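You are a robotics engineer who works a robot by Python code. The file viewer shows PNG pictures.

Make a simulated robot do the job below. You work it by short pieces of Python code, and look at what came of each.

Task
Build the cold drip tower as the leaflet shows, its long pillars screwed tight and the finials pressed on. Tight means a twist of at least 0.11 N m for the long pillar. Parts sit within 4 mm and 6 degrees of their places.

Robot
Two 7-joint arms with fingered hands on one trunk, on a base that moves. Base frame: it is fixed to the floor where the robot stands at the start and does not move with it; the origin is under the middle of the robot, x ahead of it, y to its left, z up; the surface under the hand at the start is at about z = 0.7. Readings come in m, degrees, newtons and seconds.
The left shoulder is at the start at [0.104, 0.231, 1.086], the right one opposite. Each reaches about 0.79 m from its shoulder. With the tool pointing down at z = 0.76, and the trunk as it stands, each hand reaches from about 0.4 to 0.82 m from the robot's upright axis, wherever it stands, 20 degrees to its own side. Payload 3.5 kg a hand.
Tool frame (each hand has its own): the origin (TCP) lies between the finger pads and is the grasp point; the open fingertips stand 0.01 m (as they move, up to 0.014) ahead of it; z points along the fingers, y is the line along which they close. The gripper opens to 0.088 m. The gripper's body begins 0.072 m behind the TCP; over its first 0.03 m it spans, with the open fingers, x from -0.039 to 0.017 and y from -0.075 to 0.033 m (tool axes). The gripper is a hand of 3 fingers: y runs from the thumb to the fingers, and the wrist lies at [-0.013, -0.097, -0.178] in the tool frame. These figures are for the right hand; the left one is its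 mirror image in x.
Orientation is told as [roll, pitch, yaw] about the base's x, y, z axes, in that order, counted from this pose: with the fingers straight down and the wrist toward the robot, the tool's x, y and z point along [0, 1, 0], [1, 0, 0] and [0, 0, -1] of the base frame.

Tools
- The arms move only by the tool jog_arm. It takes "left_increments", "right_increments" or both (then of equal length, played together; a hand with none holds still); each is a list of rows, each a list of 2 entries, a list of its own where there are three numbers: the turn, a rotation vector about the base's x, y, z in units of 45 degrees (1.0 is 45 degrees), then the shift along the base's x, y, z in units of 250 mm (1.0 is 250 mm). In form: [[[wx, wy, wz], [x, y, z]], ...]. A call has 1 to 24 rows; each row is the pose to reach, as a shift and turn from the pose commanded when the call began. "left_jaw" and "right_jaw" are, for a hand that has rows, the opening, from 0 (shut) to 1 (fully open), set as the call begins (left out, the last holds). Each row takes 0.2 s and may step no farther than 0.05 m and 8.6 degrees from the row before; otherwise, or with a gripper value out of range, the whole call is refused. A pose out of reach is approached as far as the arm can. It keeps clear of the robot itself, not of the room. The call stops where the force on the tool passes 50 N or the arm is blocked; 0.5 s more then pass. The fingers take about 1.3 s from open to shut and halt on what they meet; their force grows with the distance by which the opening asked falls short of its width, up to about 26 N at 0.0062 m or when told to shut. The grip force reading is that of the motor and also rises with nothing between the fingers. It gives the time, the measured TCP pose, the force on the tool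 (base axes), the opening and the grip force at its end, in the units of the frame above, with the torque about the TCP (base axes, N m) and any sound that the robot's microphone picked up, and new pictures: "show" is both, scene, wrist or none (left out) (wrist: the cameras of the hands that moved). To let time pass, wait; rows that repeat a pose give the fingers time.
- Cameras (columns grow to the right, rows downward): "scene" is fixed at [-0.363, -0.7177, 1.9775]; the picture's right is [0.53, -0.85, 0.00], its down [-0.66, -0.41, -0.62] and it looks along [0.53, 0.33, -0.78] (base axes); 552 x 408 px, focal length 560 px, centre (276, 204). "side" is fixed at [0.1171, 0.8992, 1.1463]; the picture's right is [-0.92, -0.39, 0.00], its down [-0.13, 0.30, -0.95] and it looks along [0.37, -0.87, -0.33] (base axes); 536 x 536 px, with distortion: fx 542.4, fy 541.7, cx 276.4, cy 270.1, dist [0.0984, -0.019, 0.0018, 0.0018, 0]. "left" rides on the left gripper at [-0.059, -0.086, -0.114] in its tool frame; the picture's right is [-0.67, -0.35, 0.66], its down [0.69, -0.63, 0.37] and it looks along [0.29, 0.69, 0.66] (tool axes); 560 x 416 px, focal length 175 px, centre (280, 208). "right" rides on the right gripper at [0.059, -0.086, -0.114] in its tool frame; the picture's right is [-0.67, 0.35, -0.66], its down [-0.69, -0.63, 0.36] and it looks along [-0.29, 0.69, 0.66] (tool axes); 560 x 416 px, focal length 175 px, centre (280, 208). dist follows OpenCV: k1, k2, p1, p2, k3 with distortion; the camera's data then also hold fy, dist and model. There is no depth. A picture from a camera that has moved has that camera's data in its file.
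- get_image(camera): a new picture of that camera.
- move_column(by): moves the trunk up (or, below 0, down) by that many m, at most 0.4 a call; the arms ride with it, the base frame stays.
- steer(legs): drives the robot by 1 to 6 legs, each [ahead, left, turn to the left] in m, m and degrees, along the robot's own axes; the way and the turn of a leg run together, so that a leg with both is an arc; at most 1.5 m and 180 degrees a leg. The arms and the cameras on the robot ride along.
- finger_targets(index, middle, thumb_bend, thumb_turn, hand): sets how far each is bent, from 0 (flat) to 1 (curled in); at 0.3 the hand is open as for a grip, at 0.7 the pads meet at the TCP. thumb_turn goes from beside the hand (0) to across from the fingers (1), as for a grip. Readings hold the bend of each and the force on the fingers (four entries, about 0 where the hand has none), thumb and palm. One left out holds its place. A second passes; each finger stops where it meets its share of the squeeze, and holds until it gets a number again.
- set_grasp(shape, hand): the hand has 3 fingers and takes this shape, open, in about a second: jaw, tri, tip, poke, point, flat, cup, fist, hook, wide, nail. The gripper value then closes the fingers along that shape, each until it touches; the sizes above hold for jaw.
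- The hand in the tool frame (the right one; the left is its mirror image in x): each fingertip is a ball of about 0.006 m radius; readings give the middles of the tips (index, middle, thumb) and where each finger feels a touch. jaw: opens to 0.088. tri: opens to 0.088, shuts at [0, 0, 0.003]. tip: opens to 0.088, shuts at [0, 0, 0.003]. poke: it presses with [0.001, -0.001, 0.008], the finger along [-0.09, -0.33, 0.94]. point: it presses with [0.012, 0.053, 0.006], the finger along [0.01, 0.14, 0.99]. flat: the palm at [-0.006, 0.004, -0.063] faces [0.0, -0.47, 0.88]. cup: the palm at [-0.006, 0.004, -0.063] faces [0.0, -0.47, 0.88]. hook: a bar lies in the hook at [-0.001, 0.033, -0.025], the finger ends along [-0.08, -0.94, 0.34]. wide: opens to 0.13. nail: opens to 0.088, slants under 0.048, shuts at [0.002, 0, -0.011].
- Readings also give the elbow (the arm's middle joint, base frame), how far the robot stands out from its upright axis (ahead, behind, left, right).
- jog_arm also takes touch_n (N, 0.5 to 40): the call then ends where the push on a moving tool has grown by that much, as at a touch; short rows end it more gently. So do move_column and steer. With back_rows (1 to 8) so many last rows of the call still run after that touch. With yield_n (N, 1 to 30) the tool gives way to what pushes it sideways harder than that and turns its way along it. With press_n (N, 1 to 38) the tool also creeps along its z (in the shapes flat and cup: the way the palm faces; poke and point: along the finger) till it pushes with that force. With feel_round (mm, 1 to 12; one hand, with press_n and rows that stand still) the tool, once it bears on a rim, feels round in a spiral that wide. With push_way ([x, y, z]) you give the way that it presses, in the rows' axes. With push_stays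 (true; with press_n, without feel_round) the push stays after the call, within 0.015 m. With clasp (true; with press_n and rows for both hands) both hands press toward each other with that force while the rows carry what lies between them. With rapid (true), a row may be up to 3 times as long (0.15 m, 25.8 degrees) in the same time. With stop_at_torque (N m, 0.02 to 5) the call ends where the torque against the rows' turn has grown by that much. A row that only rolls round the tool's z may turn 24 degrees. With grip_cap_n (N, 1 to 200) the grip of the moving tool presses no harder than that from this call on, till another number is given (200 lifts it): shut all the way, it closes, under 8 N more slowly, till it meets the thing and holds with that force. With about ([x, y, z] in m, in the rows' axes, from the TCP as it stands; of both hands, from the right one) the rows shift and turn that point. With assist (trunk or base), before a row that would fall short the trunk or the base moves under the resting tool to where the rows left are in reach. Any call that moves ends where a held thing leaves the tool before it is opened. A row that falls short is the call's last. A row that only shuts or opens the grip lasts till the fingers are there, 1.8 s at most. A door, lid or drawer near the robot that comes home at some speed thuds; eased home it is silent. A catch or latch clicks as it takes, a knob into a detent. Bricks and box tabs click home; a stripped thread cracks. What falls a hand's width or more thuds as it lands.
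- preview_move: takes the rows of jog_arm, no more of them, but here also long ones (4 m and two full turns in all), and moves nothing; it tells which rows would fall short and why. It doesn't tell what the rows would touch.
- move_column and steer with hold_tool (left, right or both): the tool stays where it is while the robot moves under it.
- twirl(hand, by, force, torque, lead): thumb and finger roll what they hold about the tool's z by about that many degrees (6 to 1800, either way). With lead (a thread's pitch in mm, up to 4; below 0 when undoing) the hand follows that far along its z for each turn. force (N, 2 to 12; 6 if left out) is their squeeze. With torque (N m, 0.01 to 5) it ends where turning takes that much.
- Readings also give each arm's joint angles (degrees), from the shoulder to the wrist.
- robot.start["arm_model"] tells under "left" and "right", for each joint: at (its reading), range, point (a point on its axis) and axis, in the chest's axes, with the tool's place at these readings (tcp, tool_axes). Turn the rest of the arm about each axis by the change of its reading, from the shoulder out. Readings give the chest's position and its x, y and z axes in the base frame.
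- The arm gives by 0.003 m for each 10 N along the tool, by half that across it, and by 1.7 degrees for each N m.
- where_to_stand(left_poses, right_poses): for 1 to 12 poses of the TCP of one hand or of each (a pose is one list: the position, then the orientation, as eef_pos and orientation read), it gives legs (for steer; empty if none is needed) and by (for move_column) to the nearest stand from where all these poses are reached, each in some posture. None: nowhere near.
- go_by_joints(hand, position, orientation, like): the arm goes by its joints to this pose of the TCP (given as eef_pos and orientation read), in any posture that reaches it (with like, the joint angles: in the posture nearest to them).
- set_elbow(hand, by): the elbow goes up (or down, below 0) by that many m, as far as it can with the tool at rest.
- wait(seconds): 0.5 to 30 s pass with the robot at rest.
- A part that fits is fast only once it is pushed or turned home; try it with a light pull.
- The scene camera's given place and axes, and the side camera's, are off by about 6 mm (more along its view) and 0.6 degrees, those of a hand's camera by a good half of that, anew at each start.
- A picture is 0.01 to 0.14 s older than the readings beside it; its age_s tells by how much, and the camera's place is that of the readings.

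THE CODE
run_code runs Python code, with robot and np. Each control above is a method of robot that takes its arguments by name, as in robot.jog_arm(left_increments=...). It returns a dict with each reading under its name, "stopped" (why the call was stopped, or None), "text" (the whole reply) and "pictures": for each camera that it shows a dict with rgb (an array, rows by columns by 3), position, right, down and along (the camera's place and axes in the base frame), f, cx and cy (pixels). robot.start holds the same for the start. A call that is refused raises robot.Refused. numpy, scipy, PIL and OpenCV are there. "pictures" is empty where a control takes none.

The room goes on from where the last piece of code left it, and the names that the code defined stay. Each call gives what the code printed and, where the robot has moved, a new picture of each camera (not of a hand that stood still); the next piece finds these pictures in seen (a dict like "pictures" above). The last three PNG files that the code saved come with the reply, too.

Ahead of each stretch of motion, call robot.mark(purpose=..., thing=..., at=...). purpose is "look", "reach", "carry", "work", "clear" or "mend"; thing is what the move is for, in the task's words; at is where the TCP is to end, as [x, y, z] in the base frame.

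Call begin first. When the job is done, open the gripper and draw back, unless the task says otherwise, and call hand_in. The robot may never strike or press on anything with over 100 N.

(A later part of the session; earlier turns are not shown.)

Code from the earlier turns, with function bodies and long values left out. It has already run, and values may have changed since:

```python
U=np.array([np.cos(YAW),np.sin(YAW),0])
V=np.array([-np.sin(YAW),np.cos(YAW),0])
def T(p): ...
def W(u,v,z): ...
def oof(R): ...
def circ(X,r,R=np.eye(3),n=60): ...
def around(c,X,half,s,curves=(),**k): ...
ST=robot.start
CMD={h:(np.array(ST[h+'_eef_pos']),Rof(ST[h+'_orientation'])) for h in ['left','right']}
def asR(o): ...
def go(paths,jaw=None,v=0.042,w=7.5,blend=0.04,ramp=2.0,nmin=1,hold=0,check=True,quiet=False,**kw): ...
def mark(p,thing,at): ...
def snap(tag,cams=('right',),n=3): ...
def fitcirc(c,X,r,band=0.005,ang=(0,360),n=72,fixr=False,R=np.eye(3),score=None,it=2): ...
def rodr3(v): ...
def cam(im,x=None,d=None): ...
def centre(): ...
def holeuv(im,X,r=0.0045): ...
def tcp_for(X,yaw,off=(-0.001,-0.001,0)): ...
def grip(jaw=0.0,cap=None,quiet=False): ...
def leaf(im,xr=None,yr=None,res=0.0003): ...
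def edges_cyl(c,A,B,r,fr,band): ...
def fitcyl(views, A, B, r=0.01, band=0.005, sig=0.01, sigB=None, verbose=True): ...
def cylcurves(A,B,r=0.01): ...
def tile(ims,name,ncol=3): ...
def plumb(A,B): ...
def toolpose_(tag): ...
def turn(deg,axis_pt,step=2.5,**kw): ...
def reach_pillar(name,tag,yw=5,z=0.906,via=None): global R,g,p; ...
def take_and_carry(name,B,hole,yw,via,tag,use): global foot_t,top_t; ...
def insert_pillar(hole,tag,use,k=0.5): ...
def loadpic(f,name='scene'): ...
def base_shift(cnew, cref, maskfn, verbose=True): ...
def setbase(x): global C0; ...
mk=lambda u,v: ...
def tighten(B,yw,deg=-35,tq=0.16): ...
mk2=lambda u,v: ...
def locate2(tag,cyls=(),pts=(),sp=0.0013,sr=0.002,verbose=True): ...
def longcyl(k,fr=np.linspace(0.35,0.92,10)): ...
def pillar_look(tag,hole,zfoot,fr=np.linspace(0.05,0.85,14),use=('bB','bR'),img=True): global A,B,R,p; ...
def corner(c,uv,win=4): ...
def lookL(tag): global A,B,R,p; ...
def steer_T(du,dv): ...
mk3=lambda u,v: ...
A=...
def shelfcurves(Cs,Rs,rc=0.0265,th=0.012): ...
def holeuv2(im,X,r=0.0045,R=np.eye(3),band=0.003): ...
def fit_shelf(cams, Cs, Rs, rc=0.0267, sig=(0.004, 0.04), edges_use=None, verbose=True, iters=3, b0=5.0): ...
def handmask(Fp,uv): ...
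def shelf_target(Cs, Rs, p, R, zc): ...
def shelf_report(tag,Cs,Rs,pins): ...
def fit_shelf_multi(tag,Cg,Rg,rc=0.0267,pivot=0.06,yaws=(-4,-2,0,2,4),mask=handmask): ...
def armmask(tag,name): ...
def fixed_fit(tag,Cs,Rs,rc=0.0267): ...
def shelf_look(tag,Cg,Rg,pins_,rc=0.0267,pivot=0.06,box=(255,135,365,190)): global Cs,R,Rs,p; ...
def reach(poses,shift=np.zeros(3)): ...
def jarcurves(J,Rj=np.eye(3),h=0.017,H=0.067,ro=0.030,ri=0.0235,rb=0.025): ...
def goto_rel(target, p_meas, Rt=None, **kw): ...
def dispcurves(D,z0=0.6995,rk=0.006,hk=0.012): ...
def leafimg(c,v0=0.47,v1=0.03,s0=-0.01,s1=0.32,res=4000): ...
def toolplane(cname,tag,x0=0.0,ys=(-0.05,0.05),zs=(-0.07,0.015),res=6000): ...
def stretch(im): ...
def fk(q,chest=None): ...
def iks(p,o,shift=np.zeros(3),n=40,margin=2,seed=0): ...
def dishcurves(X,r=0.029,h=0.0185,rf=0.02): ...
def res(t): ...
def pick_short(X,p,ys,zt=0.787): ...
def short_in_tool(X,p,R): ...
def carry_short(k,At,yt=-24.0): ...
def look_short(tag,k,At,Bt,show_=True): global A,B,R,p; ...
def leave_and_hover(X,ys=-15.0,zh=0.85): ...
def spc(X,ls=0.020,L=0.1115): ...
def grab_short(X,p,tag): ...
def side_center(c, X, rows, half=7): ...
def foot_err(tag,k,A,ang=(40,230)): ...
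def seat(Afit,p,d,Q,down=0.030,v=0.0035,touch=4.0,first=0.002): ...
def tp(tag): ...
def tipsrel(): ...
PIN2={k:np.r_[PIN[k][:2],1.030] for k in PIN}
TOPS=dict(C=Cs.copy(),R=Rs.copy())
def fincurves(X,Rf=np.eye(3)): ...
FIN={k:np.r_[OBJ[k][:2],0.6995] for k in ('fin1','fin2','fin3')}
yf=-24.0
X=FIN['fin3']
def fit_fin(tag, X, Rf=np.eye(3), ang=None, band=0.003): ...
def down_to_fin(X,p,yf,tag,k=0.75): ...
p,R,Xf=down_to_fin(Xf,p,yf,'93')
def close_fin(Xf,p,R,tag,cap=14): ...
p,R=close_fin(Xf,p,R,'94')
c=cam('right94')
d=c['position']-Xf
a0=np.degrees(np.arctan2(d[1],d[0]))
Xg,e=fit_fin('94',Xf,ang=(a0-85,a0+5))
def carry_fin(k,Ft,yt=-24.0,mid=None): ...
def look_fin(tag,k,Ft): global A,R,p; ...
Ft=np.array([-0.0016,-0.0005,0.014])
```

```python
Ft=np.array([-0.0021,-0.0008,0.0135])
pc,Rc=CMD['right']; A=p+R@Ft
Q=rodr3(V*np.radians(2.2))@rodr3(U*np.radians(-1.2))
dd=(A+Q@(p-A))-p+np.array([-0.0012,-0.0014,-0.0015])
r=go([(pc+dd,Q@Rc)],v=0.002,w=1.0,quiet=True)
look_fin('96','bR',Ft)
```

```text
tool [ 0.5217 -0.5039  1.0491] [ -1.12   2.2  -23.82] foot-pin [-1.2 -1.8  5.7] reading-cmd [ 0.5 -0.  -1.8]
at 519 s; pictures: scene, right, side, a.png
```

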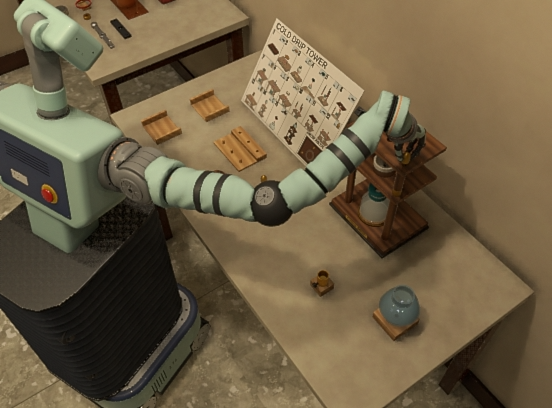

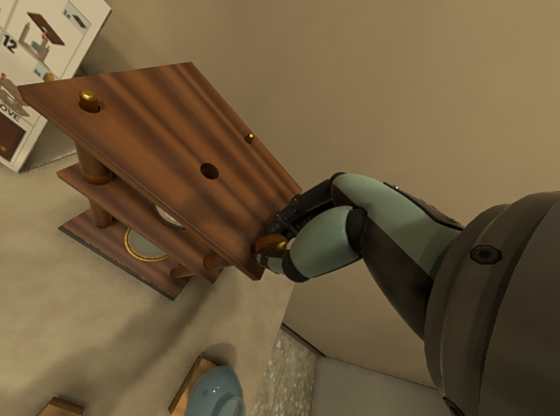

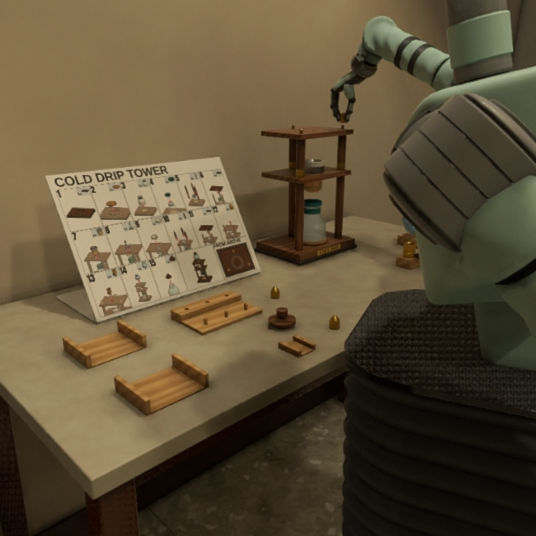

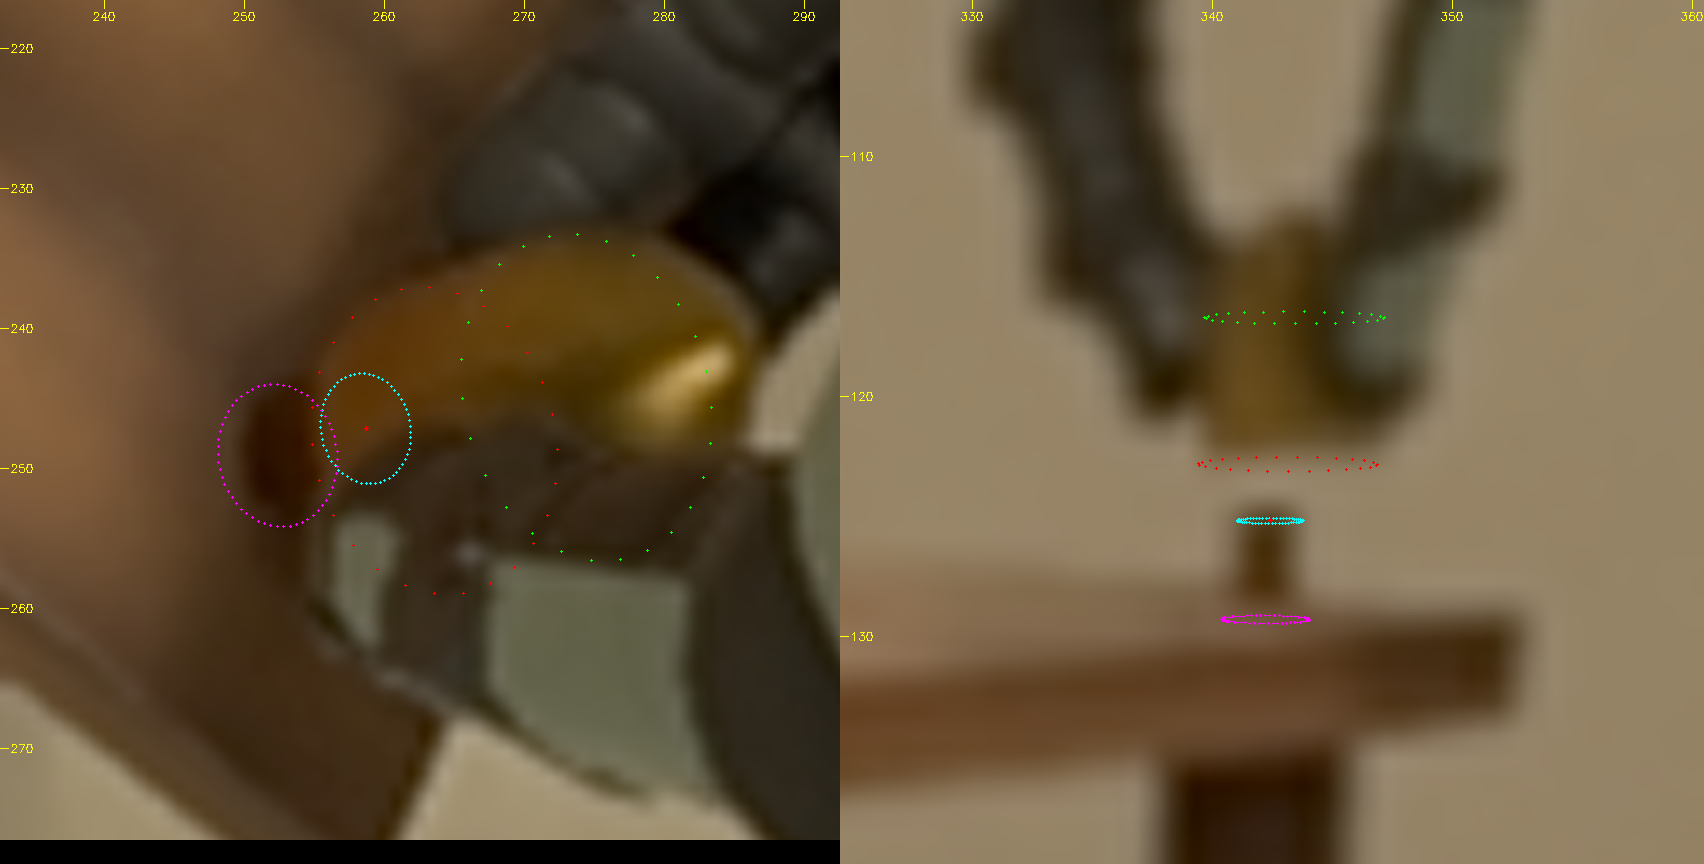

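```python
pc,Rc=CMD['right']; d=np.array([0.0012,0.0016,0])
mark('carry','finial',pc+d-[0,0,0.016])
r=go([(pc+d-[0,0,0.0005],Rc,0.0005),(pc+d-[0,0,0.020],Rc)],v=0.0025,touch_n=4.0)
look_fin('97','bR',Ft)
```

```text
t 522.0 stopped: stopped in row 11 (right hand): the force on the tool changed by as much as was asked; the commanded pose now lies on the row's line, as far along as the tool got
right pos [0.5224, -0.5023, 1.0347] T [ 0.68   -0.2506  1.0347] ori [-1.1, 2.0, -23.7] | cmd [ 0.5224 -0.5023  1.0347] [ -1.1   2.  -23.7]
  F [1.5, 0.6, 1.6] M [0.0, -0.07, 0.01] open 0.0111 grip 14.1 ff [6.8, 7.3, 0.0, 0.0, 12.9, 0.0] bend [0.68, 0.66, 0.63, 1.0]
  tips [[0.005, 0.0092, 0.0029], [-0.0088, 0.0102, 0.0025], [0.0003, -0.0136, 0.0018]] q [6.7, 95.4, 31.3, 65.2, 110.9, -94.7, 29.4] elbow [0.2015, -0.3447, 1.1042]
  > right_touch: [[0.0037, 0.0067, 0.0037], [-0.0084, 0.0078, 0.0031], [0.0, -0.0105, 0.0011]]
  > right joints allow a turn about the tool's z of: [100.0, -40.0]
  > heard: snap
  > stopped in row 11 (right hand): the force on the tool changed by as much as was asked; the commanded pose now lies on the row's line, as far along as the tool got
tool [ 0.5228 -0.5019  1.0346] [ -1.06   2.07 -23.73] foot-pin [-0.1  0.3 -8.8] reading-cmd [ 0.4  0.4 -0.1]
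at 522 s; pictures: scene, right, side, a.png
```

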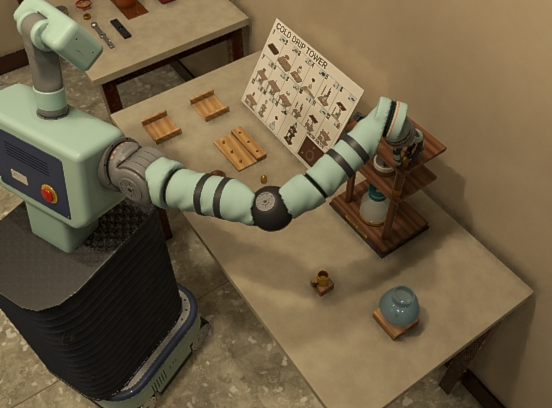

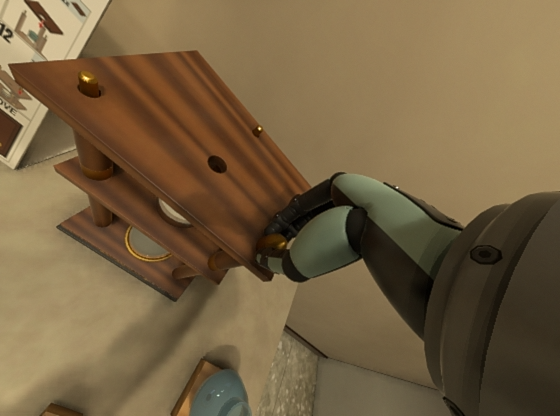

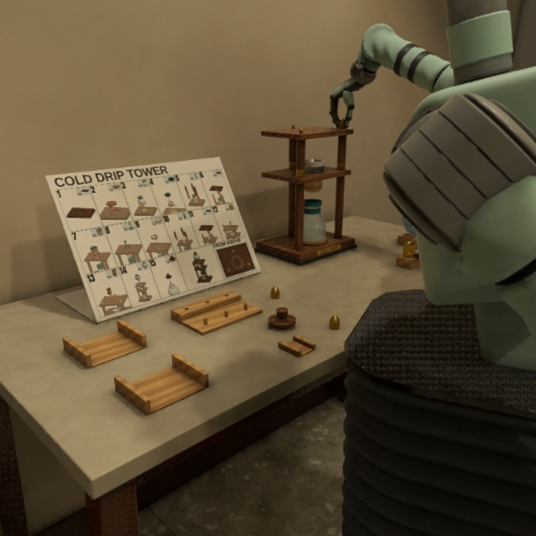

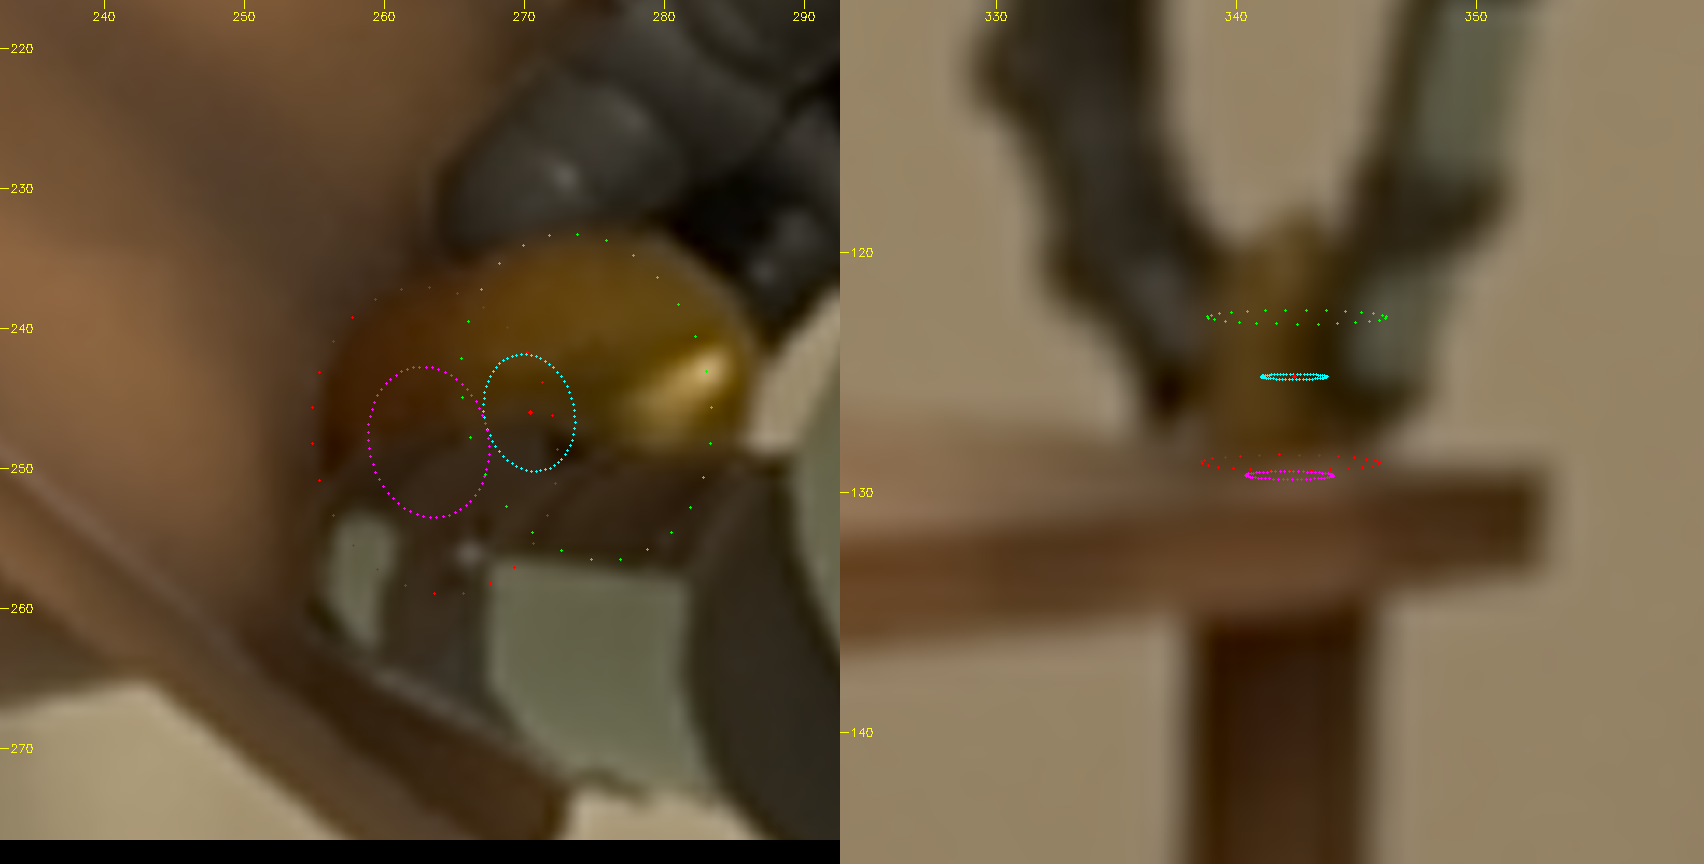

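```python
pc,Rc=CMD['right']
mark('work','finial',pc-[0,0,0.001])
r=go([(pc-[0,0,0.006],Rc)],v=0.0015,touch_n=9.0)
look_fin('98','bR',Ft)
```

```text
t 524.1 stopped: stopped in row 7 (right hand): the force on the tool changed by as much as was asked; the commanded pose now lies on the row's line, as far along as the tool got
right pos [0.5231, -0.5008, 1.0343] T [ 0.6801 -0.2489  1.0343] ori [-1.2, 2.1, -23.8] | cmd [ 0.5231 -0.5008  1.0343] [ -1.2   2.1 -23.8]
  F [0.3, -0.4, 3.9] M [-0.04, -0.04, 0.0] open 0.0117 grip 14.2 ff [7.1, 7.5, 0.1, 0.0, 13.0, 0.0] bend [0.68, 0.67, 0.63, 1.0]
  tips [[0.005, 0.0092, 0.0029], [-0.0088, 0.0102, 0.0025], [0.0003, -0.0136, 0.0018]] q [6.6, 95.3, 31.3, 65.5, 110.7, -94.6, 29.5] elbow [0.2024, -0.3465, 1.104]
  > right_touch: [[0.0041, 0.0062, 0.0028], [-0.0081, 0.007, 0.0031], [-0.0005, -0.0102, 0.0012]]
  > right joints allow a turn about the tool's z of: [100.0, -40.0]
  > stopped in row 7 (right hand): the force on the tool changed by as much as was asked; the commanded pose now lies on the row's line, as far along as the tool got
tool [ 0.5229 -0.5007  1.0332] [ -1.13   2.04 -23.76] foot-pin [  0.    1.5 -10.2] reading-cmd [-0.2  0.1 -1.1]
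at 524 s; pictures: scene, side, a.png
```

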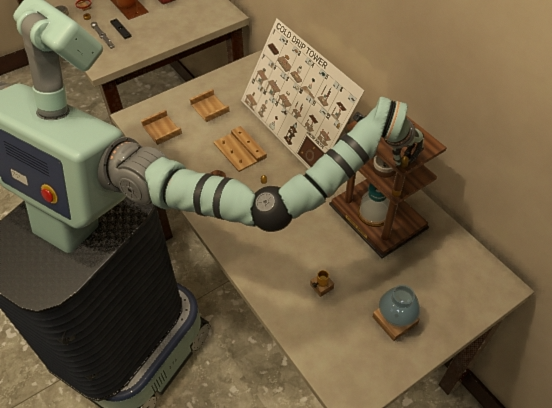

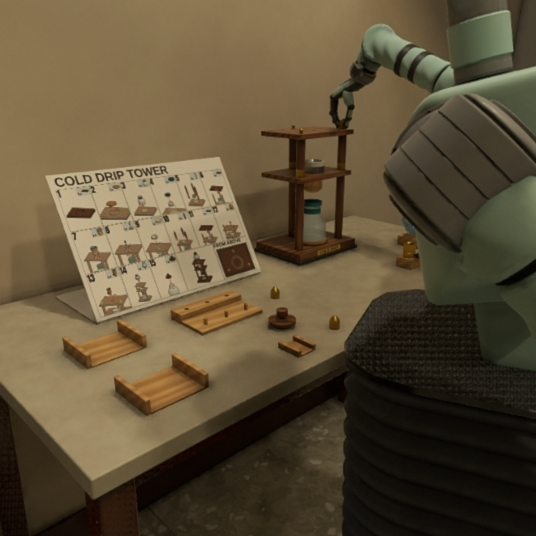

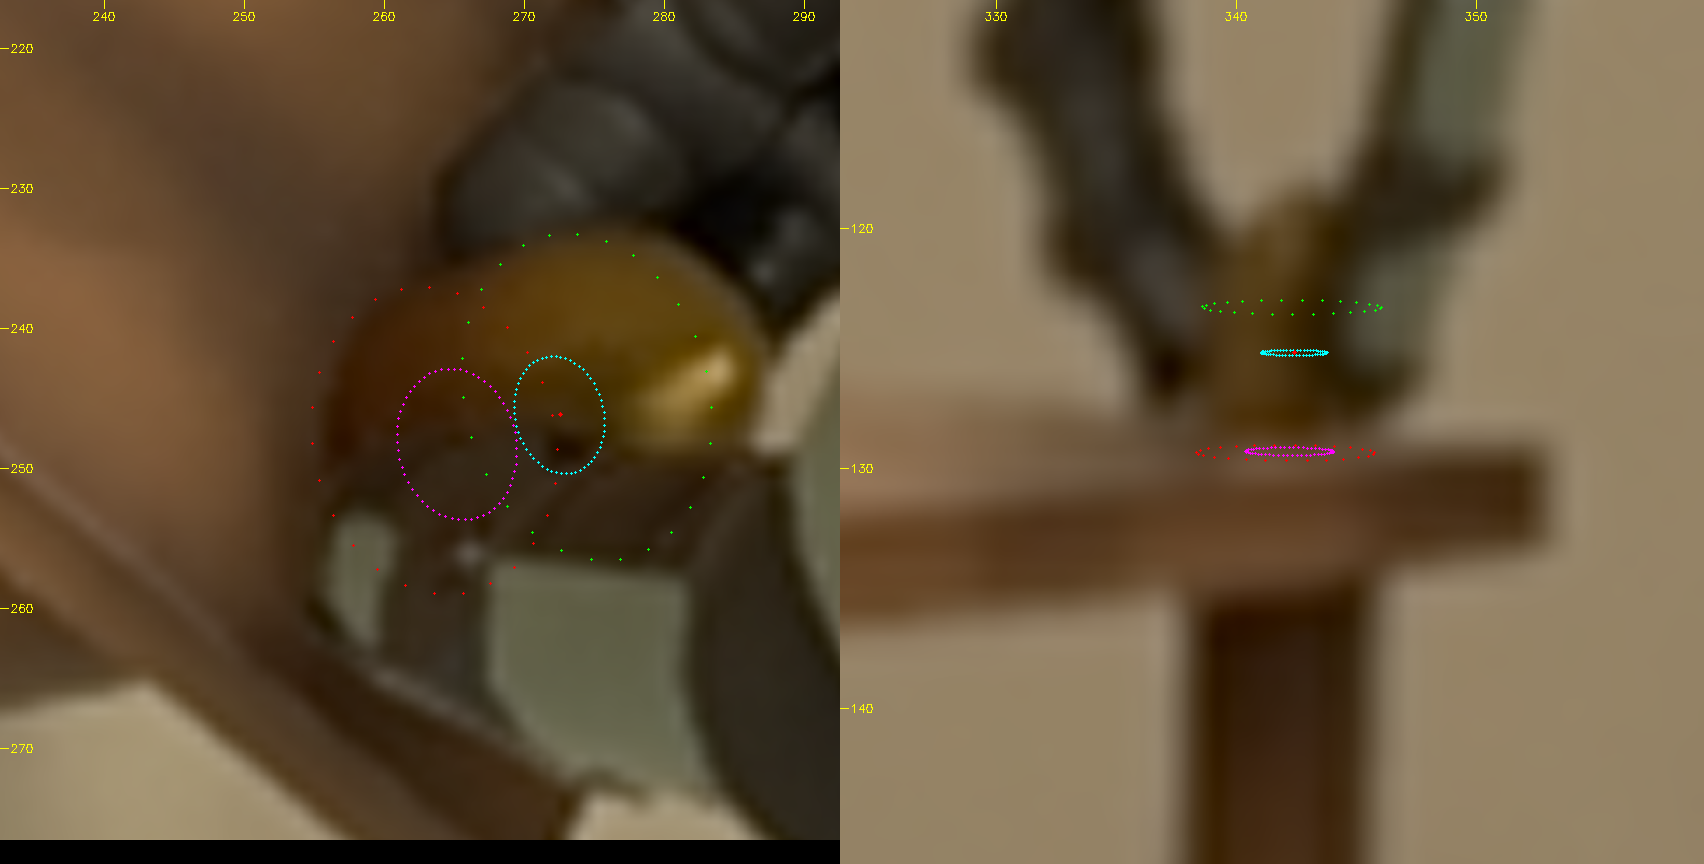

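```python
pc,Rc=CMD['right']
mark('work','finial',pc+[0,0,0.002])
r=go([(pc+[0,0,0.0032],Rc)],v=0.0016,hold=4)
look_fin('99','bR',Ft)
```

```text
t 526.4 stopped: None
right pos [0.5232, -0.5021, 1.0356] T [ 0.6807 -0.25    1.0356] ori [-1.2, 2.0, -23.8] | cmd [ 0.5231 -0.5008  1.0375] [ -1.2   2.1 -23.8]
  F [1.3, 0.0, -2.0] M [-0.02, -0.05, 0.01] open 0.0116 grip 14.0 ff [6.6, 6.9, 0.1, 0.0, 12.7, 0.0] bend [0.68, 0.66, 0.63, 1.0]
  tips [[0.005, 0.0092, 0.0029], [-0.0088, 0.0102, 0.0025], [0.0005, -0.0135, 0.0023]] q [6.5, 95.5, 31.6, 65.6, 110.9, -94.9, 29.8] elbow [0.2027, -0.3475, 1.1016]
  > left_mean force: [-0.07, 0.05, -0.23]
  > right_mean force: [0.05, -0.35, -1.6]
  > right_touch: [[0.0045, 0.0062, 0.0028], [-0.0075, 0.0066, 0.0022], [0.0003, -0.0104, 0.0016]]
  > right joints allow a turn about the tool's z of: [100.0, -40.0]
tool [ 0.5238 -0.5015  1.0354] [ -1.13   2.   -23.79] foot-pin [ 0.9  0.7 -8. ] reading-cmd [ 0.7 -0.7 -2.1]
at 526 s; pictures: scene, side, a.png
```

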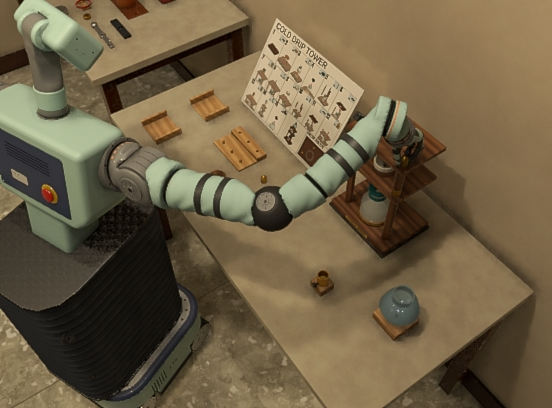

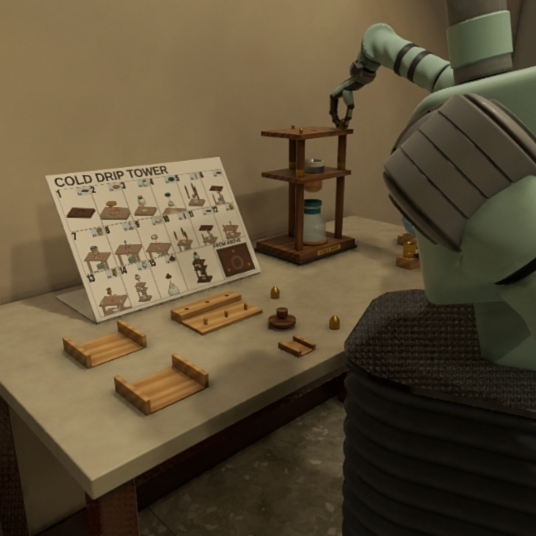

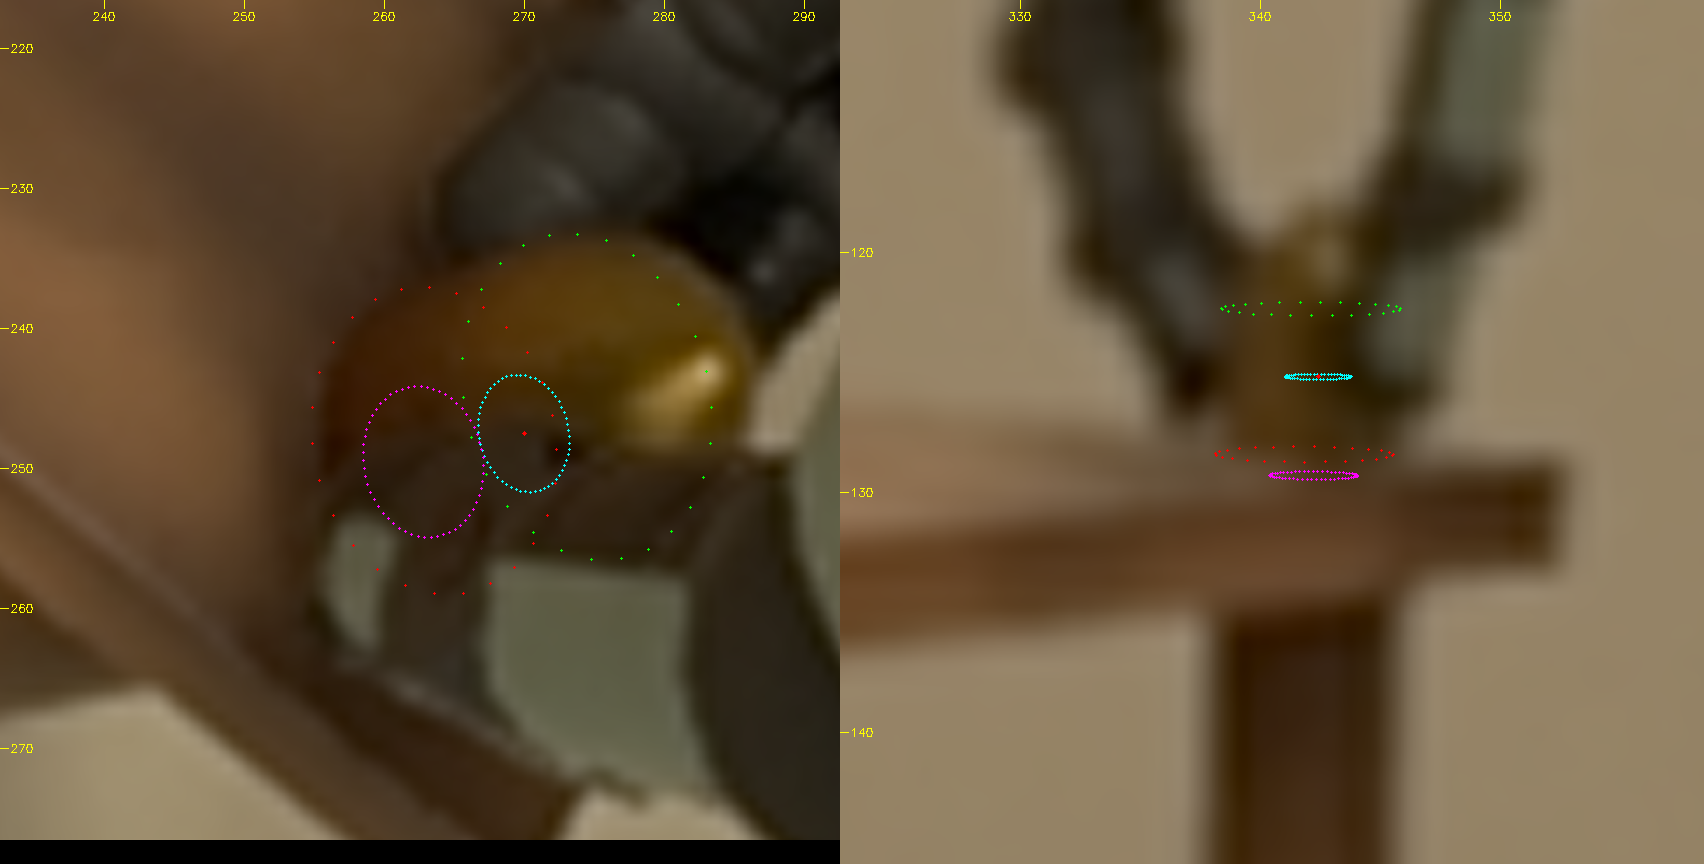

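```python
pc,Rc=CMD['right']
mark('clear','finial',pc+[0,0,0.04])
r=go([(pc-[0,0,0.002],Rc)],jaw=0.42,hold=2,quiet=True); print(r['right_opening'],r['right_finger forces'],r['right_wrist_force'])
yf=-10.0; X=FIN['fin1']
hov=tcp_for(X+[0,0,0.045],yf,off=(-0.0018,-0.0008,0))
mark('reach','finial',hov-[0,0,0.032])
pc,Rc=CMD['right']
r=go([(pc+[0,0,0.05],Rc,0.025),(W(0.55,-0.05,1.06),yf,0.12),(hov+[0,0,0.09],yf,0.07),(hov,yf)],jaw=0.45)
snap('100',('right','side','scene'),3); c=cam('right100'); p,R=toolpose_('100'); print(p)
Xf,e=fit_fin('100',X); print(Xf-X,e)
tile([around(c,X+[0,0,0.012],25,16,fincurves(Xf)),around(cam('scene100'),TOPS['C'],55,8,fincurves(np.r_[PIN2['bR'][:2],1.0205])+[PIN2[k][None] for k in PIN2])],'a.png')
```

```text
0.0301 [0.1, 0.0, 0.0, 0.0, 0.0, 0.1] [0.0, 0.4, -0.3]
t 532.2 stopped: None
right pos [0.5415, -0.101, 0.7435] T [0.5365 0.1247 0.7435] ori [-0.1, 0.3, -10.0] | cmd [ 0.5418 -0.1013  0.7445] [  0.   0. -10.]
  F [0.0, -0.1, -0.2] M [0.02, 0.0, 0.0] open 0.0389 grip 0.0 ff [0.0, 0.0, 0.0, 0.0, 0.0, 0.0] bend [0.52, 0.52, 0.53, 1.0]
  tips [[0.0056, 0.0257, 0.0024], [-0.0094, 0.026, 0.0032], [0.0, -0.0254, 0.0032]] q [26.2, 67.6, -32.4, 127.5, 52.4, -88.1, 95.3] elbow [0.2555, -0.3108, 0.9471]
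  > right joints allow a turn about the tool's z of: [50.0, -300.0]
[ 0.5415 -0.1004  0.744 ]
[0.0002 0.001  0.    ] 0.00025872744968069745
at 532 s; pictures: scene, right, side, a.png
```

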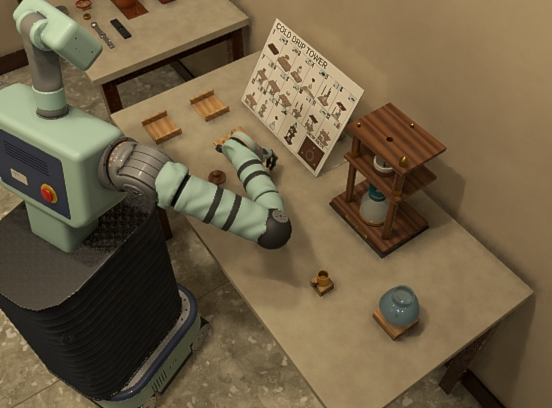

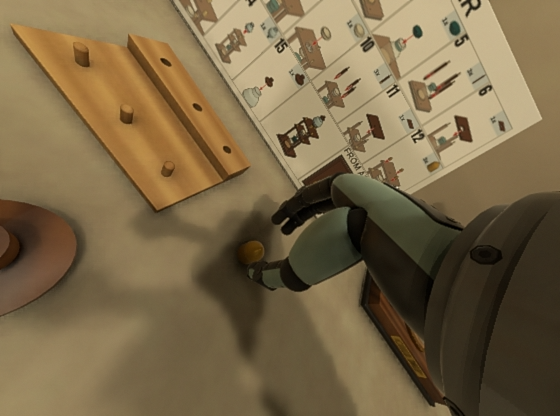

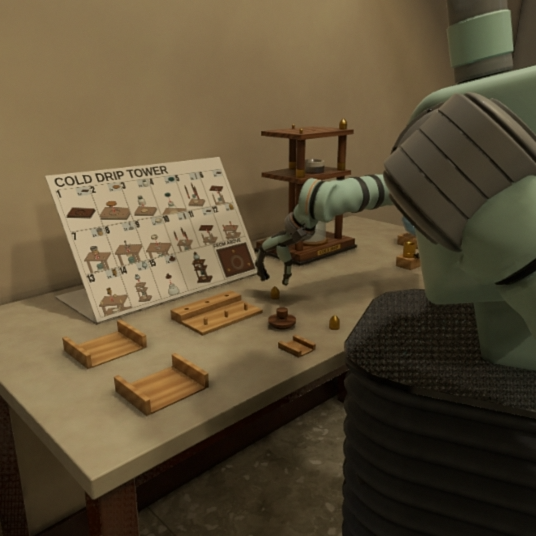

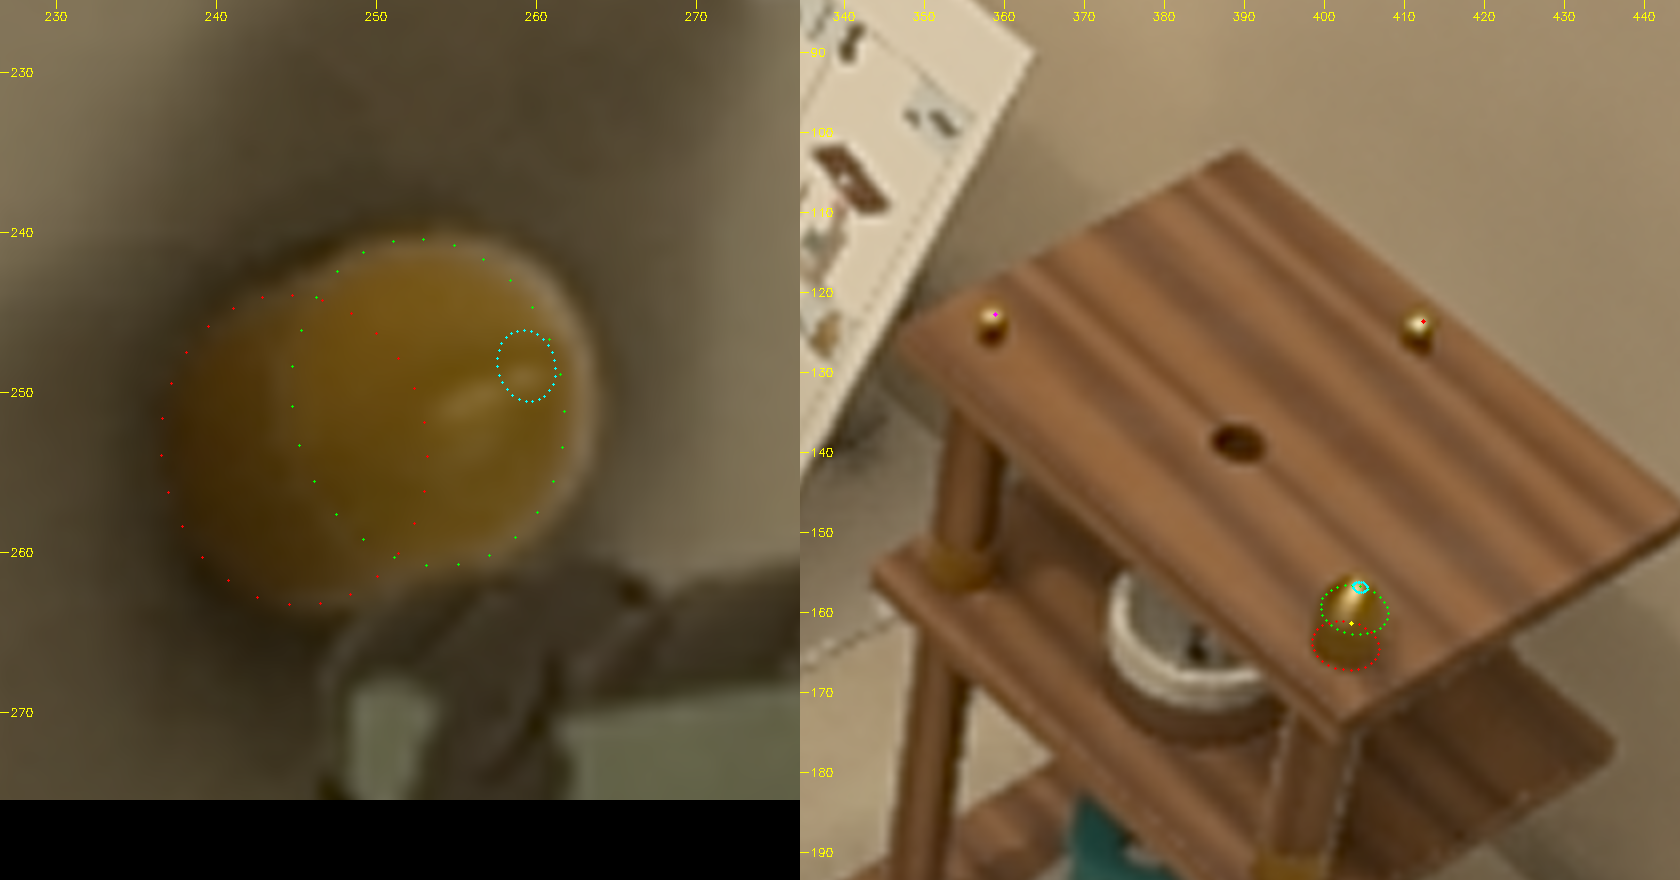

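```python
p,R,Xf=down_to_fin(Xf,p,yf,'101',k=0.5)
p,R=close_fin(Xf,p,R,'102')
def fin_in_tool(tag,Xf):
    c=cam('right'+tag); p,R=toolpose_(tag); d=c['position']-Xf; a0=np.degrees(np.arctan2(d[1],d[0]))
    Xg,e=fit_fin(tag,Xf,ang=(a0-85,a0+5)); print(Xg,round(e*1e3,2),(R.T@(Xg-p)*1e3).round(1))
    tile([around(c,Xf+[0,0,0.012],30,14,fincurves(Xg))],'b.png'); return R.T@(Xg-p)
Ft=fin_in_tool('102',Xf)
```

```text
target [ 0.5421 -0.1003  0.713 ] d [ 0.0004  0.0007 -0.0311]
[0.5411, -0.1005, 0.7113] [0.2, 0.7, -0.3] None
finial [ 0.5404 -0.1012  0.6995] 0.41 in tool [-1.3 -0.9 12. ]
0.0092 [9.2, 3.2, 0.1, 0.0, 11.9, 0.1] [[0.0047, 0.0091, 0.0036], [-0.0094, 0.0091, 0.0029], [-0.0006, -0.0148, 0.0029]] [[0.003, 0.0066, 0.0038], [-0.0067, 0.0062, 0.0027], [-0.0001, -0.0109, 0.0029]] [0.0, 0.1, 0.7]
[ 0.5423 -0.0991  0.6995] 0.45 [ 1.3 -0.3 13.6]
at 536 s; pictures: scene, right, side, a.png, b.png
```

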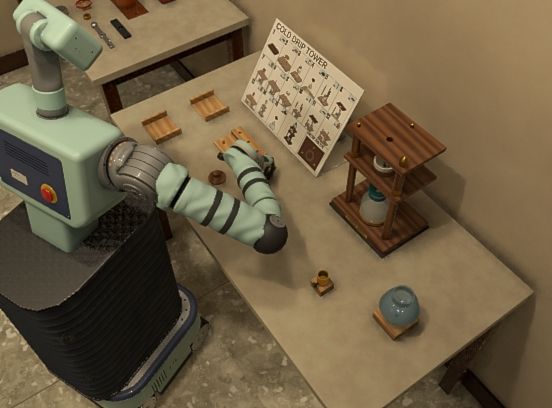

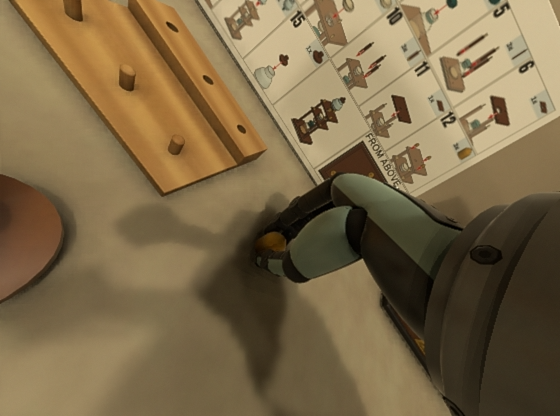

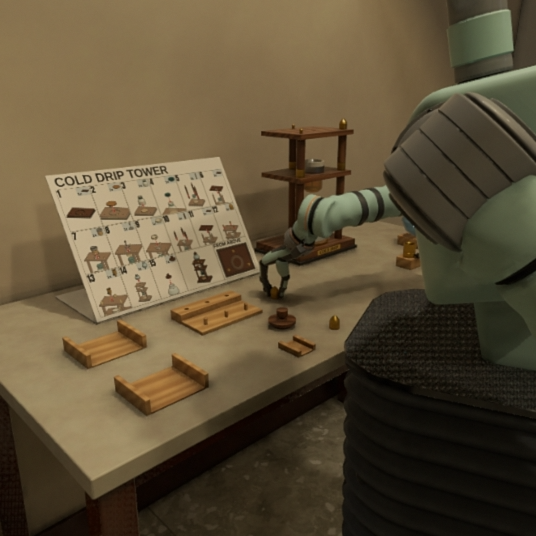

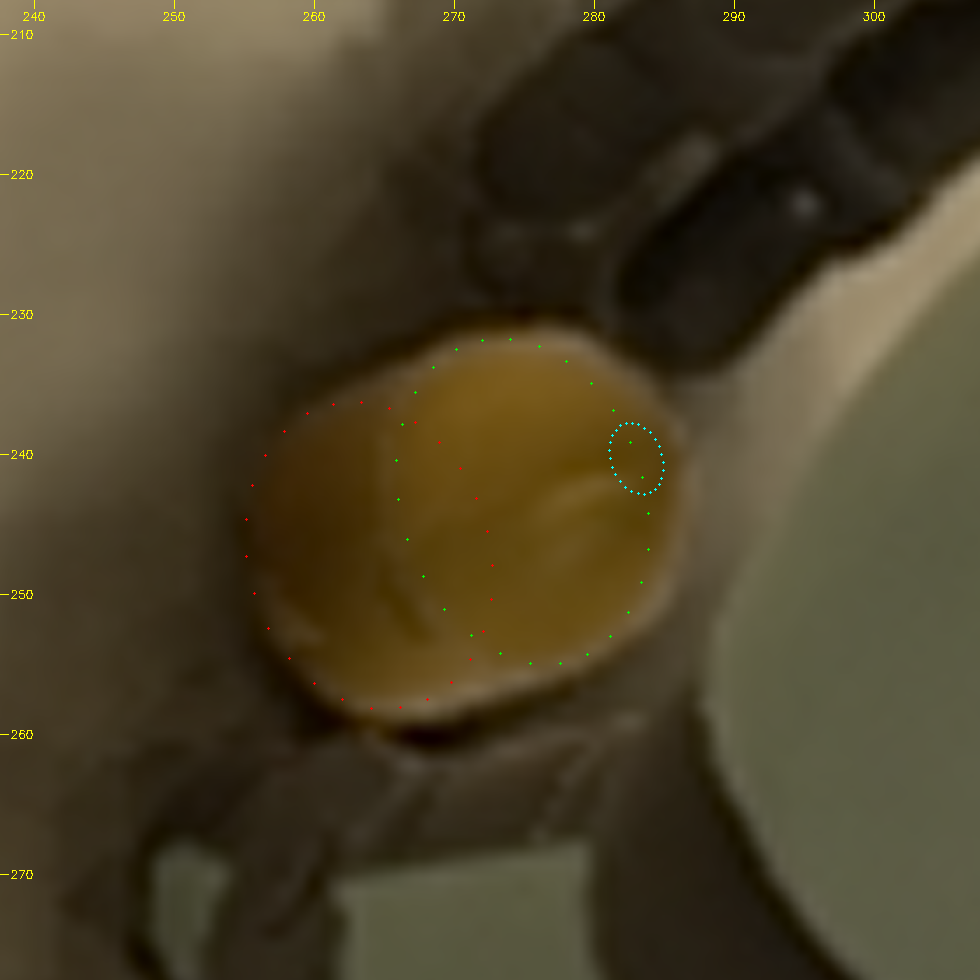

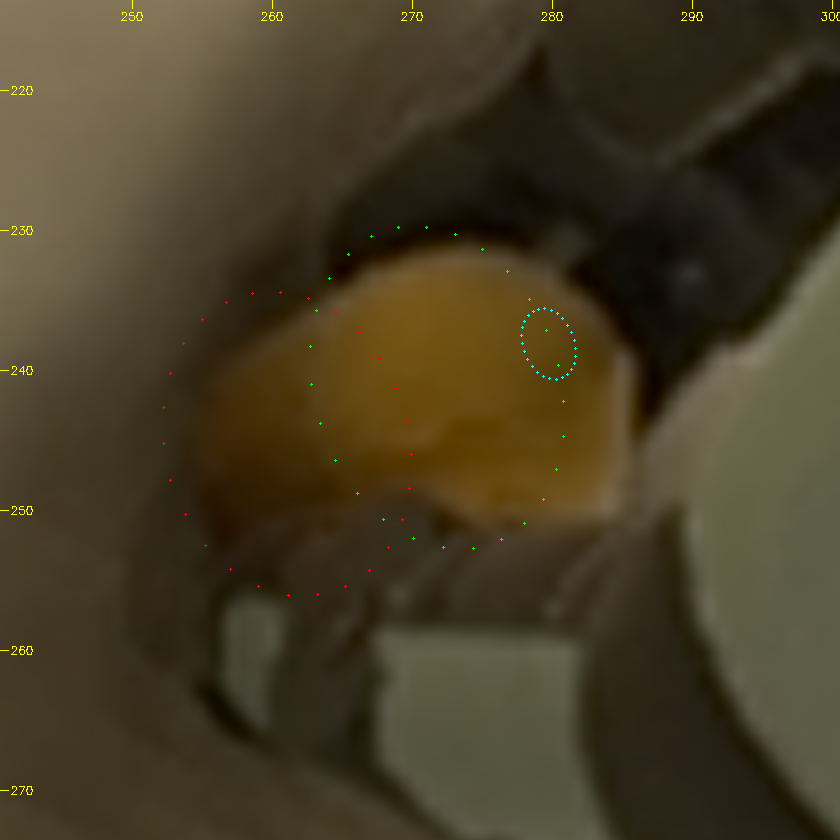

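```python
Ft=np.array([-0.0017,-0.0013,0.0136])
r=carry_fin('bB',Ft); look_fin('103','bB',Ft)
```

```text
hover [ 0.6477 -0.4716  1.0521]
t 541.0 stopped: None
right pos [0.6487, -0.4727, 1.0501] T [ 0.7838 -0.1728  1.0501] ori [-0.2, 0.1, -24.0] | cmd [ 0.6477 -0.4716  1.0521] [  0.   0. -24.]
  F [0.0, -0.1, -0.8] M [-0.03, -0.02, -0.02] open 0.0081 grip 13.3 ff [9.8, 7.6, 0.0, 0.0, 14.1, 0.0] bend [0.68, 0.66, 0.64, 1.0]
  tips [[0.0054, 0.0074, 0.004], [-0.0093, 0.0107, 0.003], [-0.0003, -0.0137, 0.0027]] q [-63.3, 140.7, 48.8, 16.2, 164.3, -75.4, 5.5] elbow [0.3458, -0.2576, 1.1642]
  > right_touch: [[0.0045, 0.0059, 0.0031], [-0.0068, 0.0079, 0.0035], [-0.0009, -0.0094, 0.003]]
  > right joints allow a turn about the tool's z of: [40.0, 0.0]
tool [ 0.6491 -0.473   1.0506] [ -0.07   0.11 -24.  ] foot-pin [ 1.4 -1.4  7. ] reading-cmd [ 1.4 -1.4 -1.5]
at 541 s; pictures: scene, right, side, a.png
```

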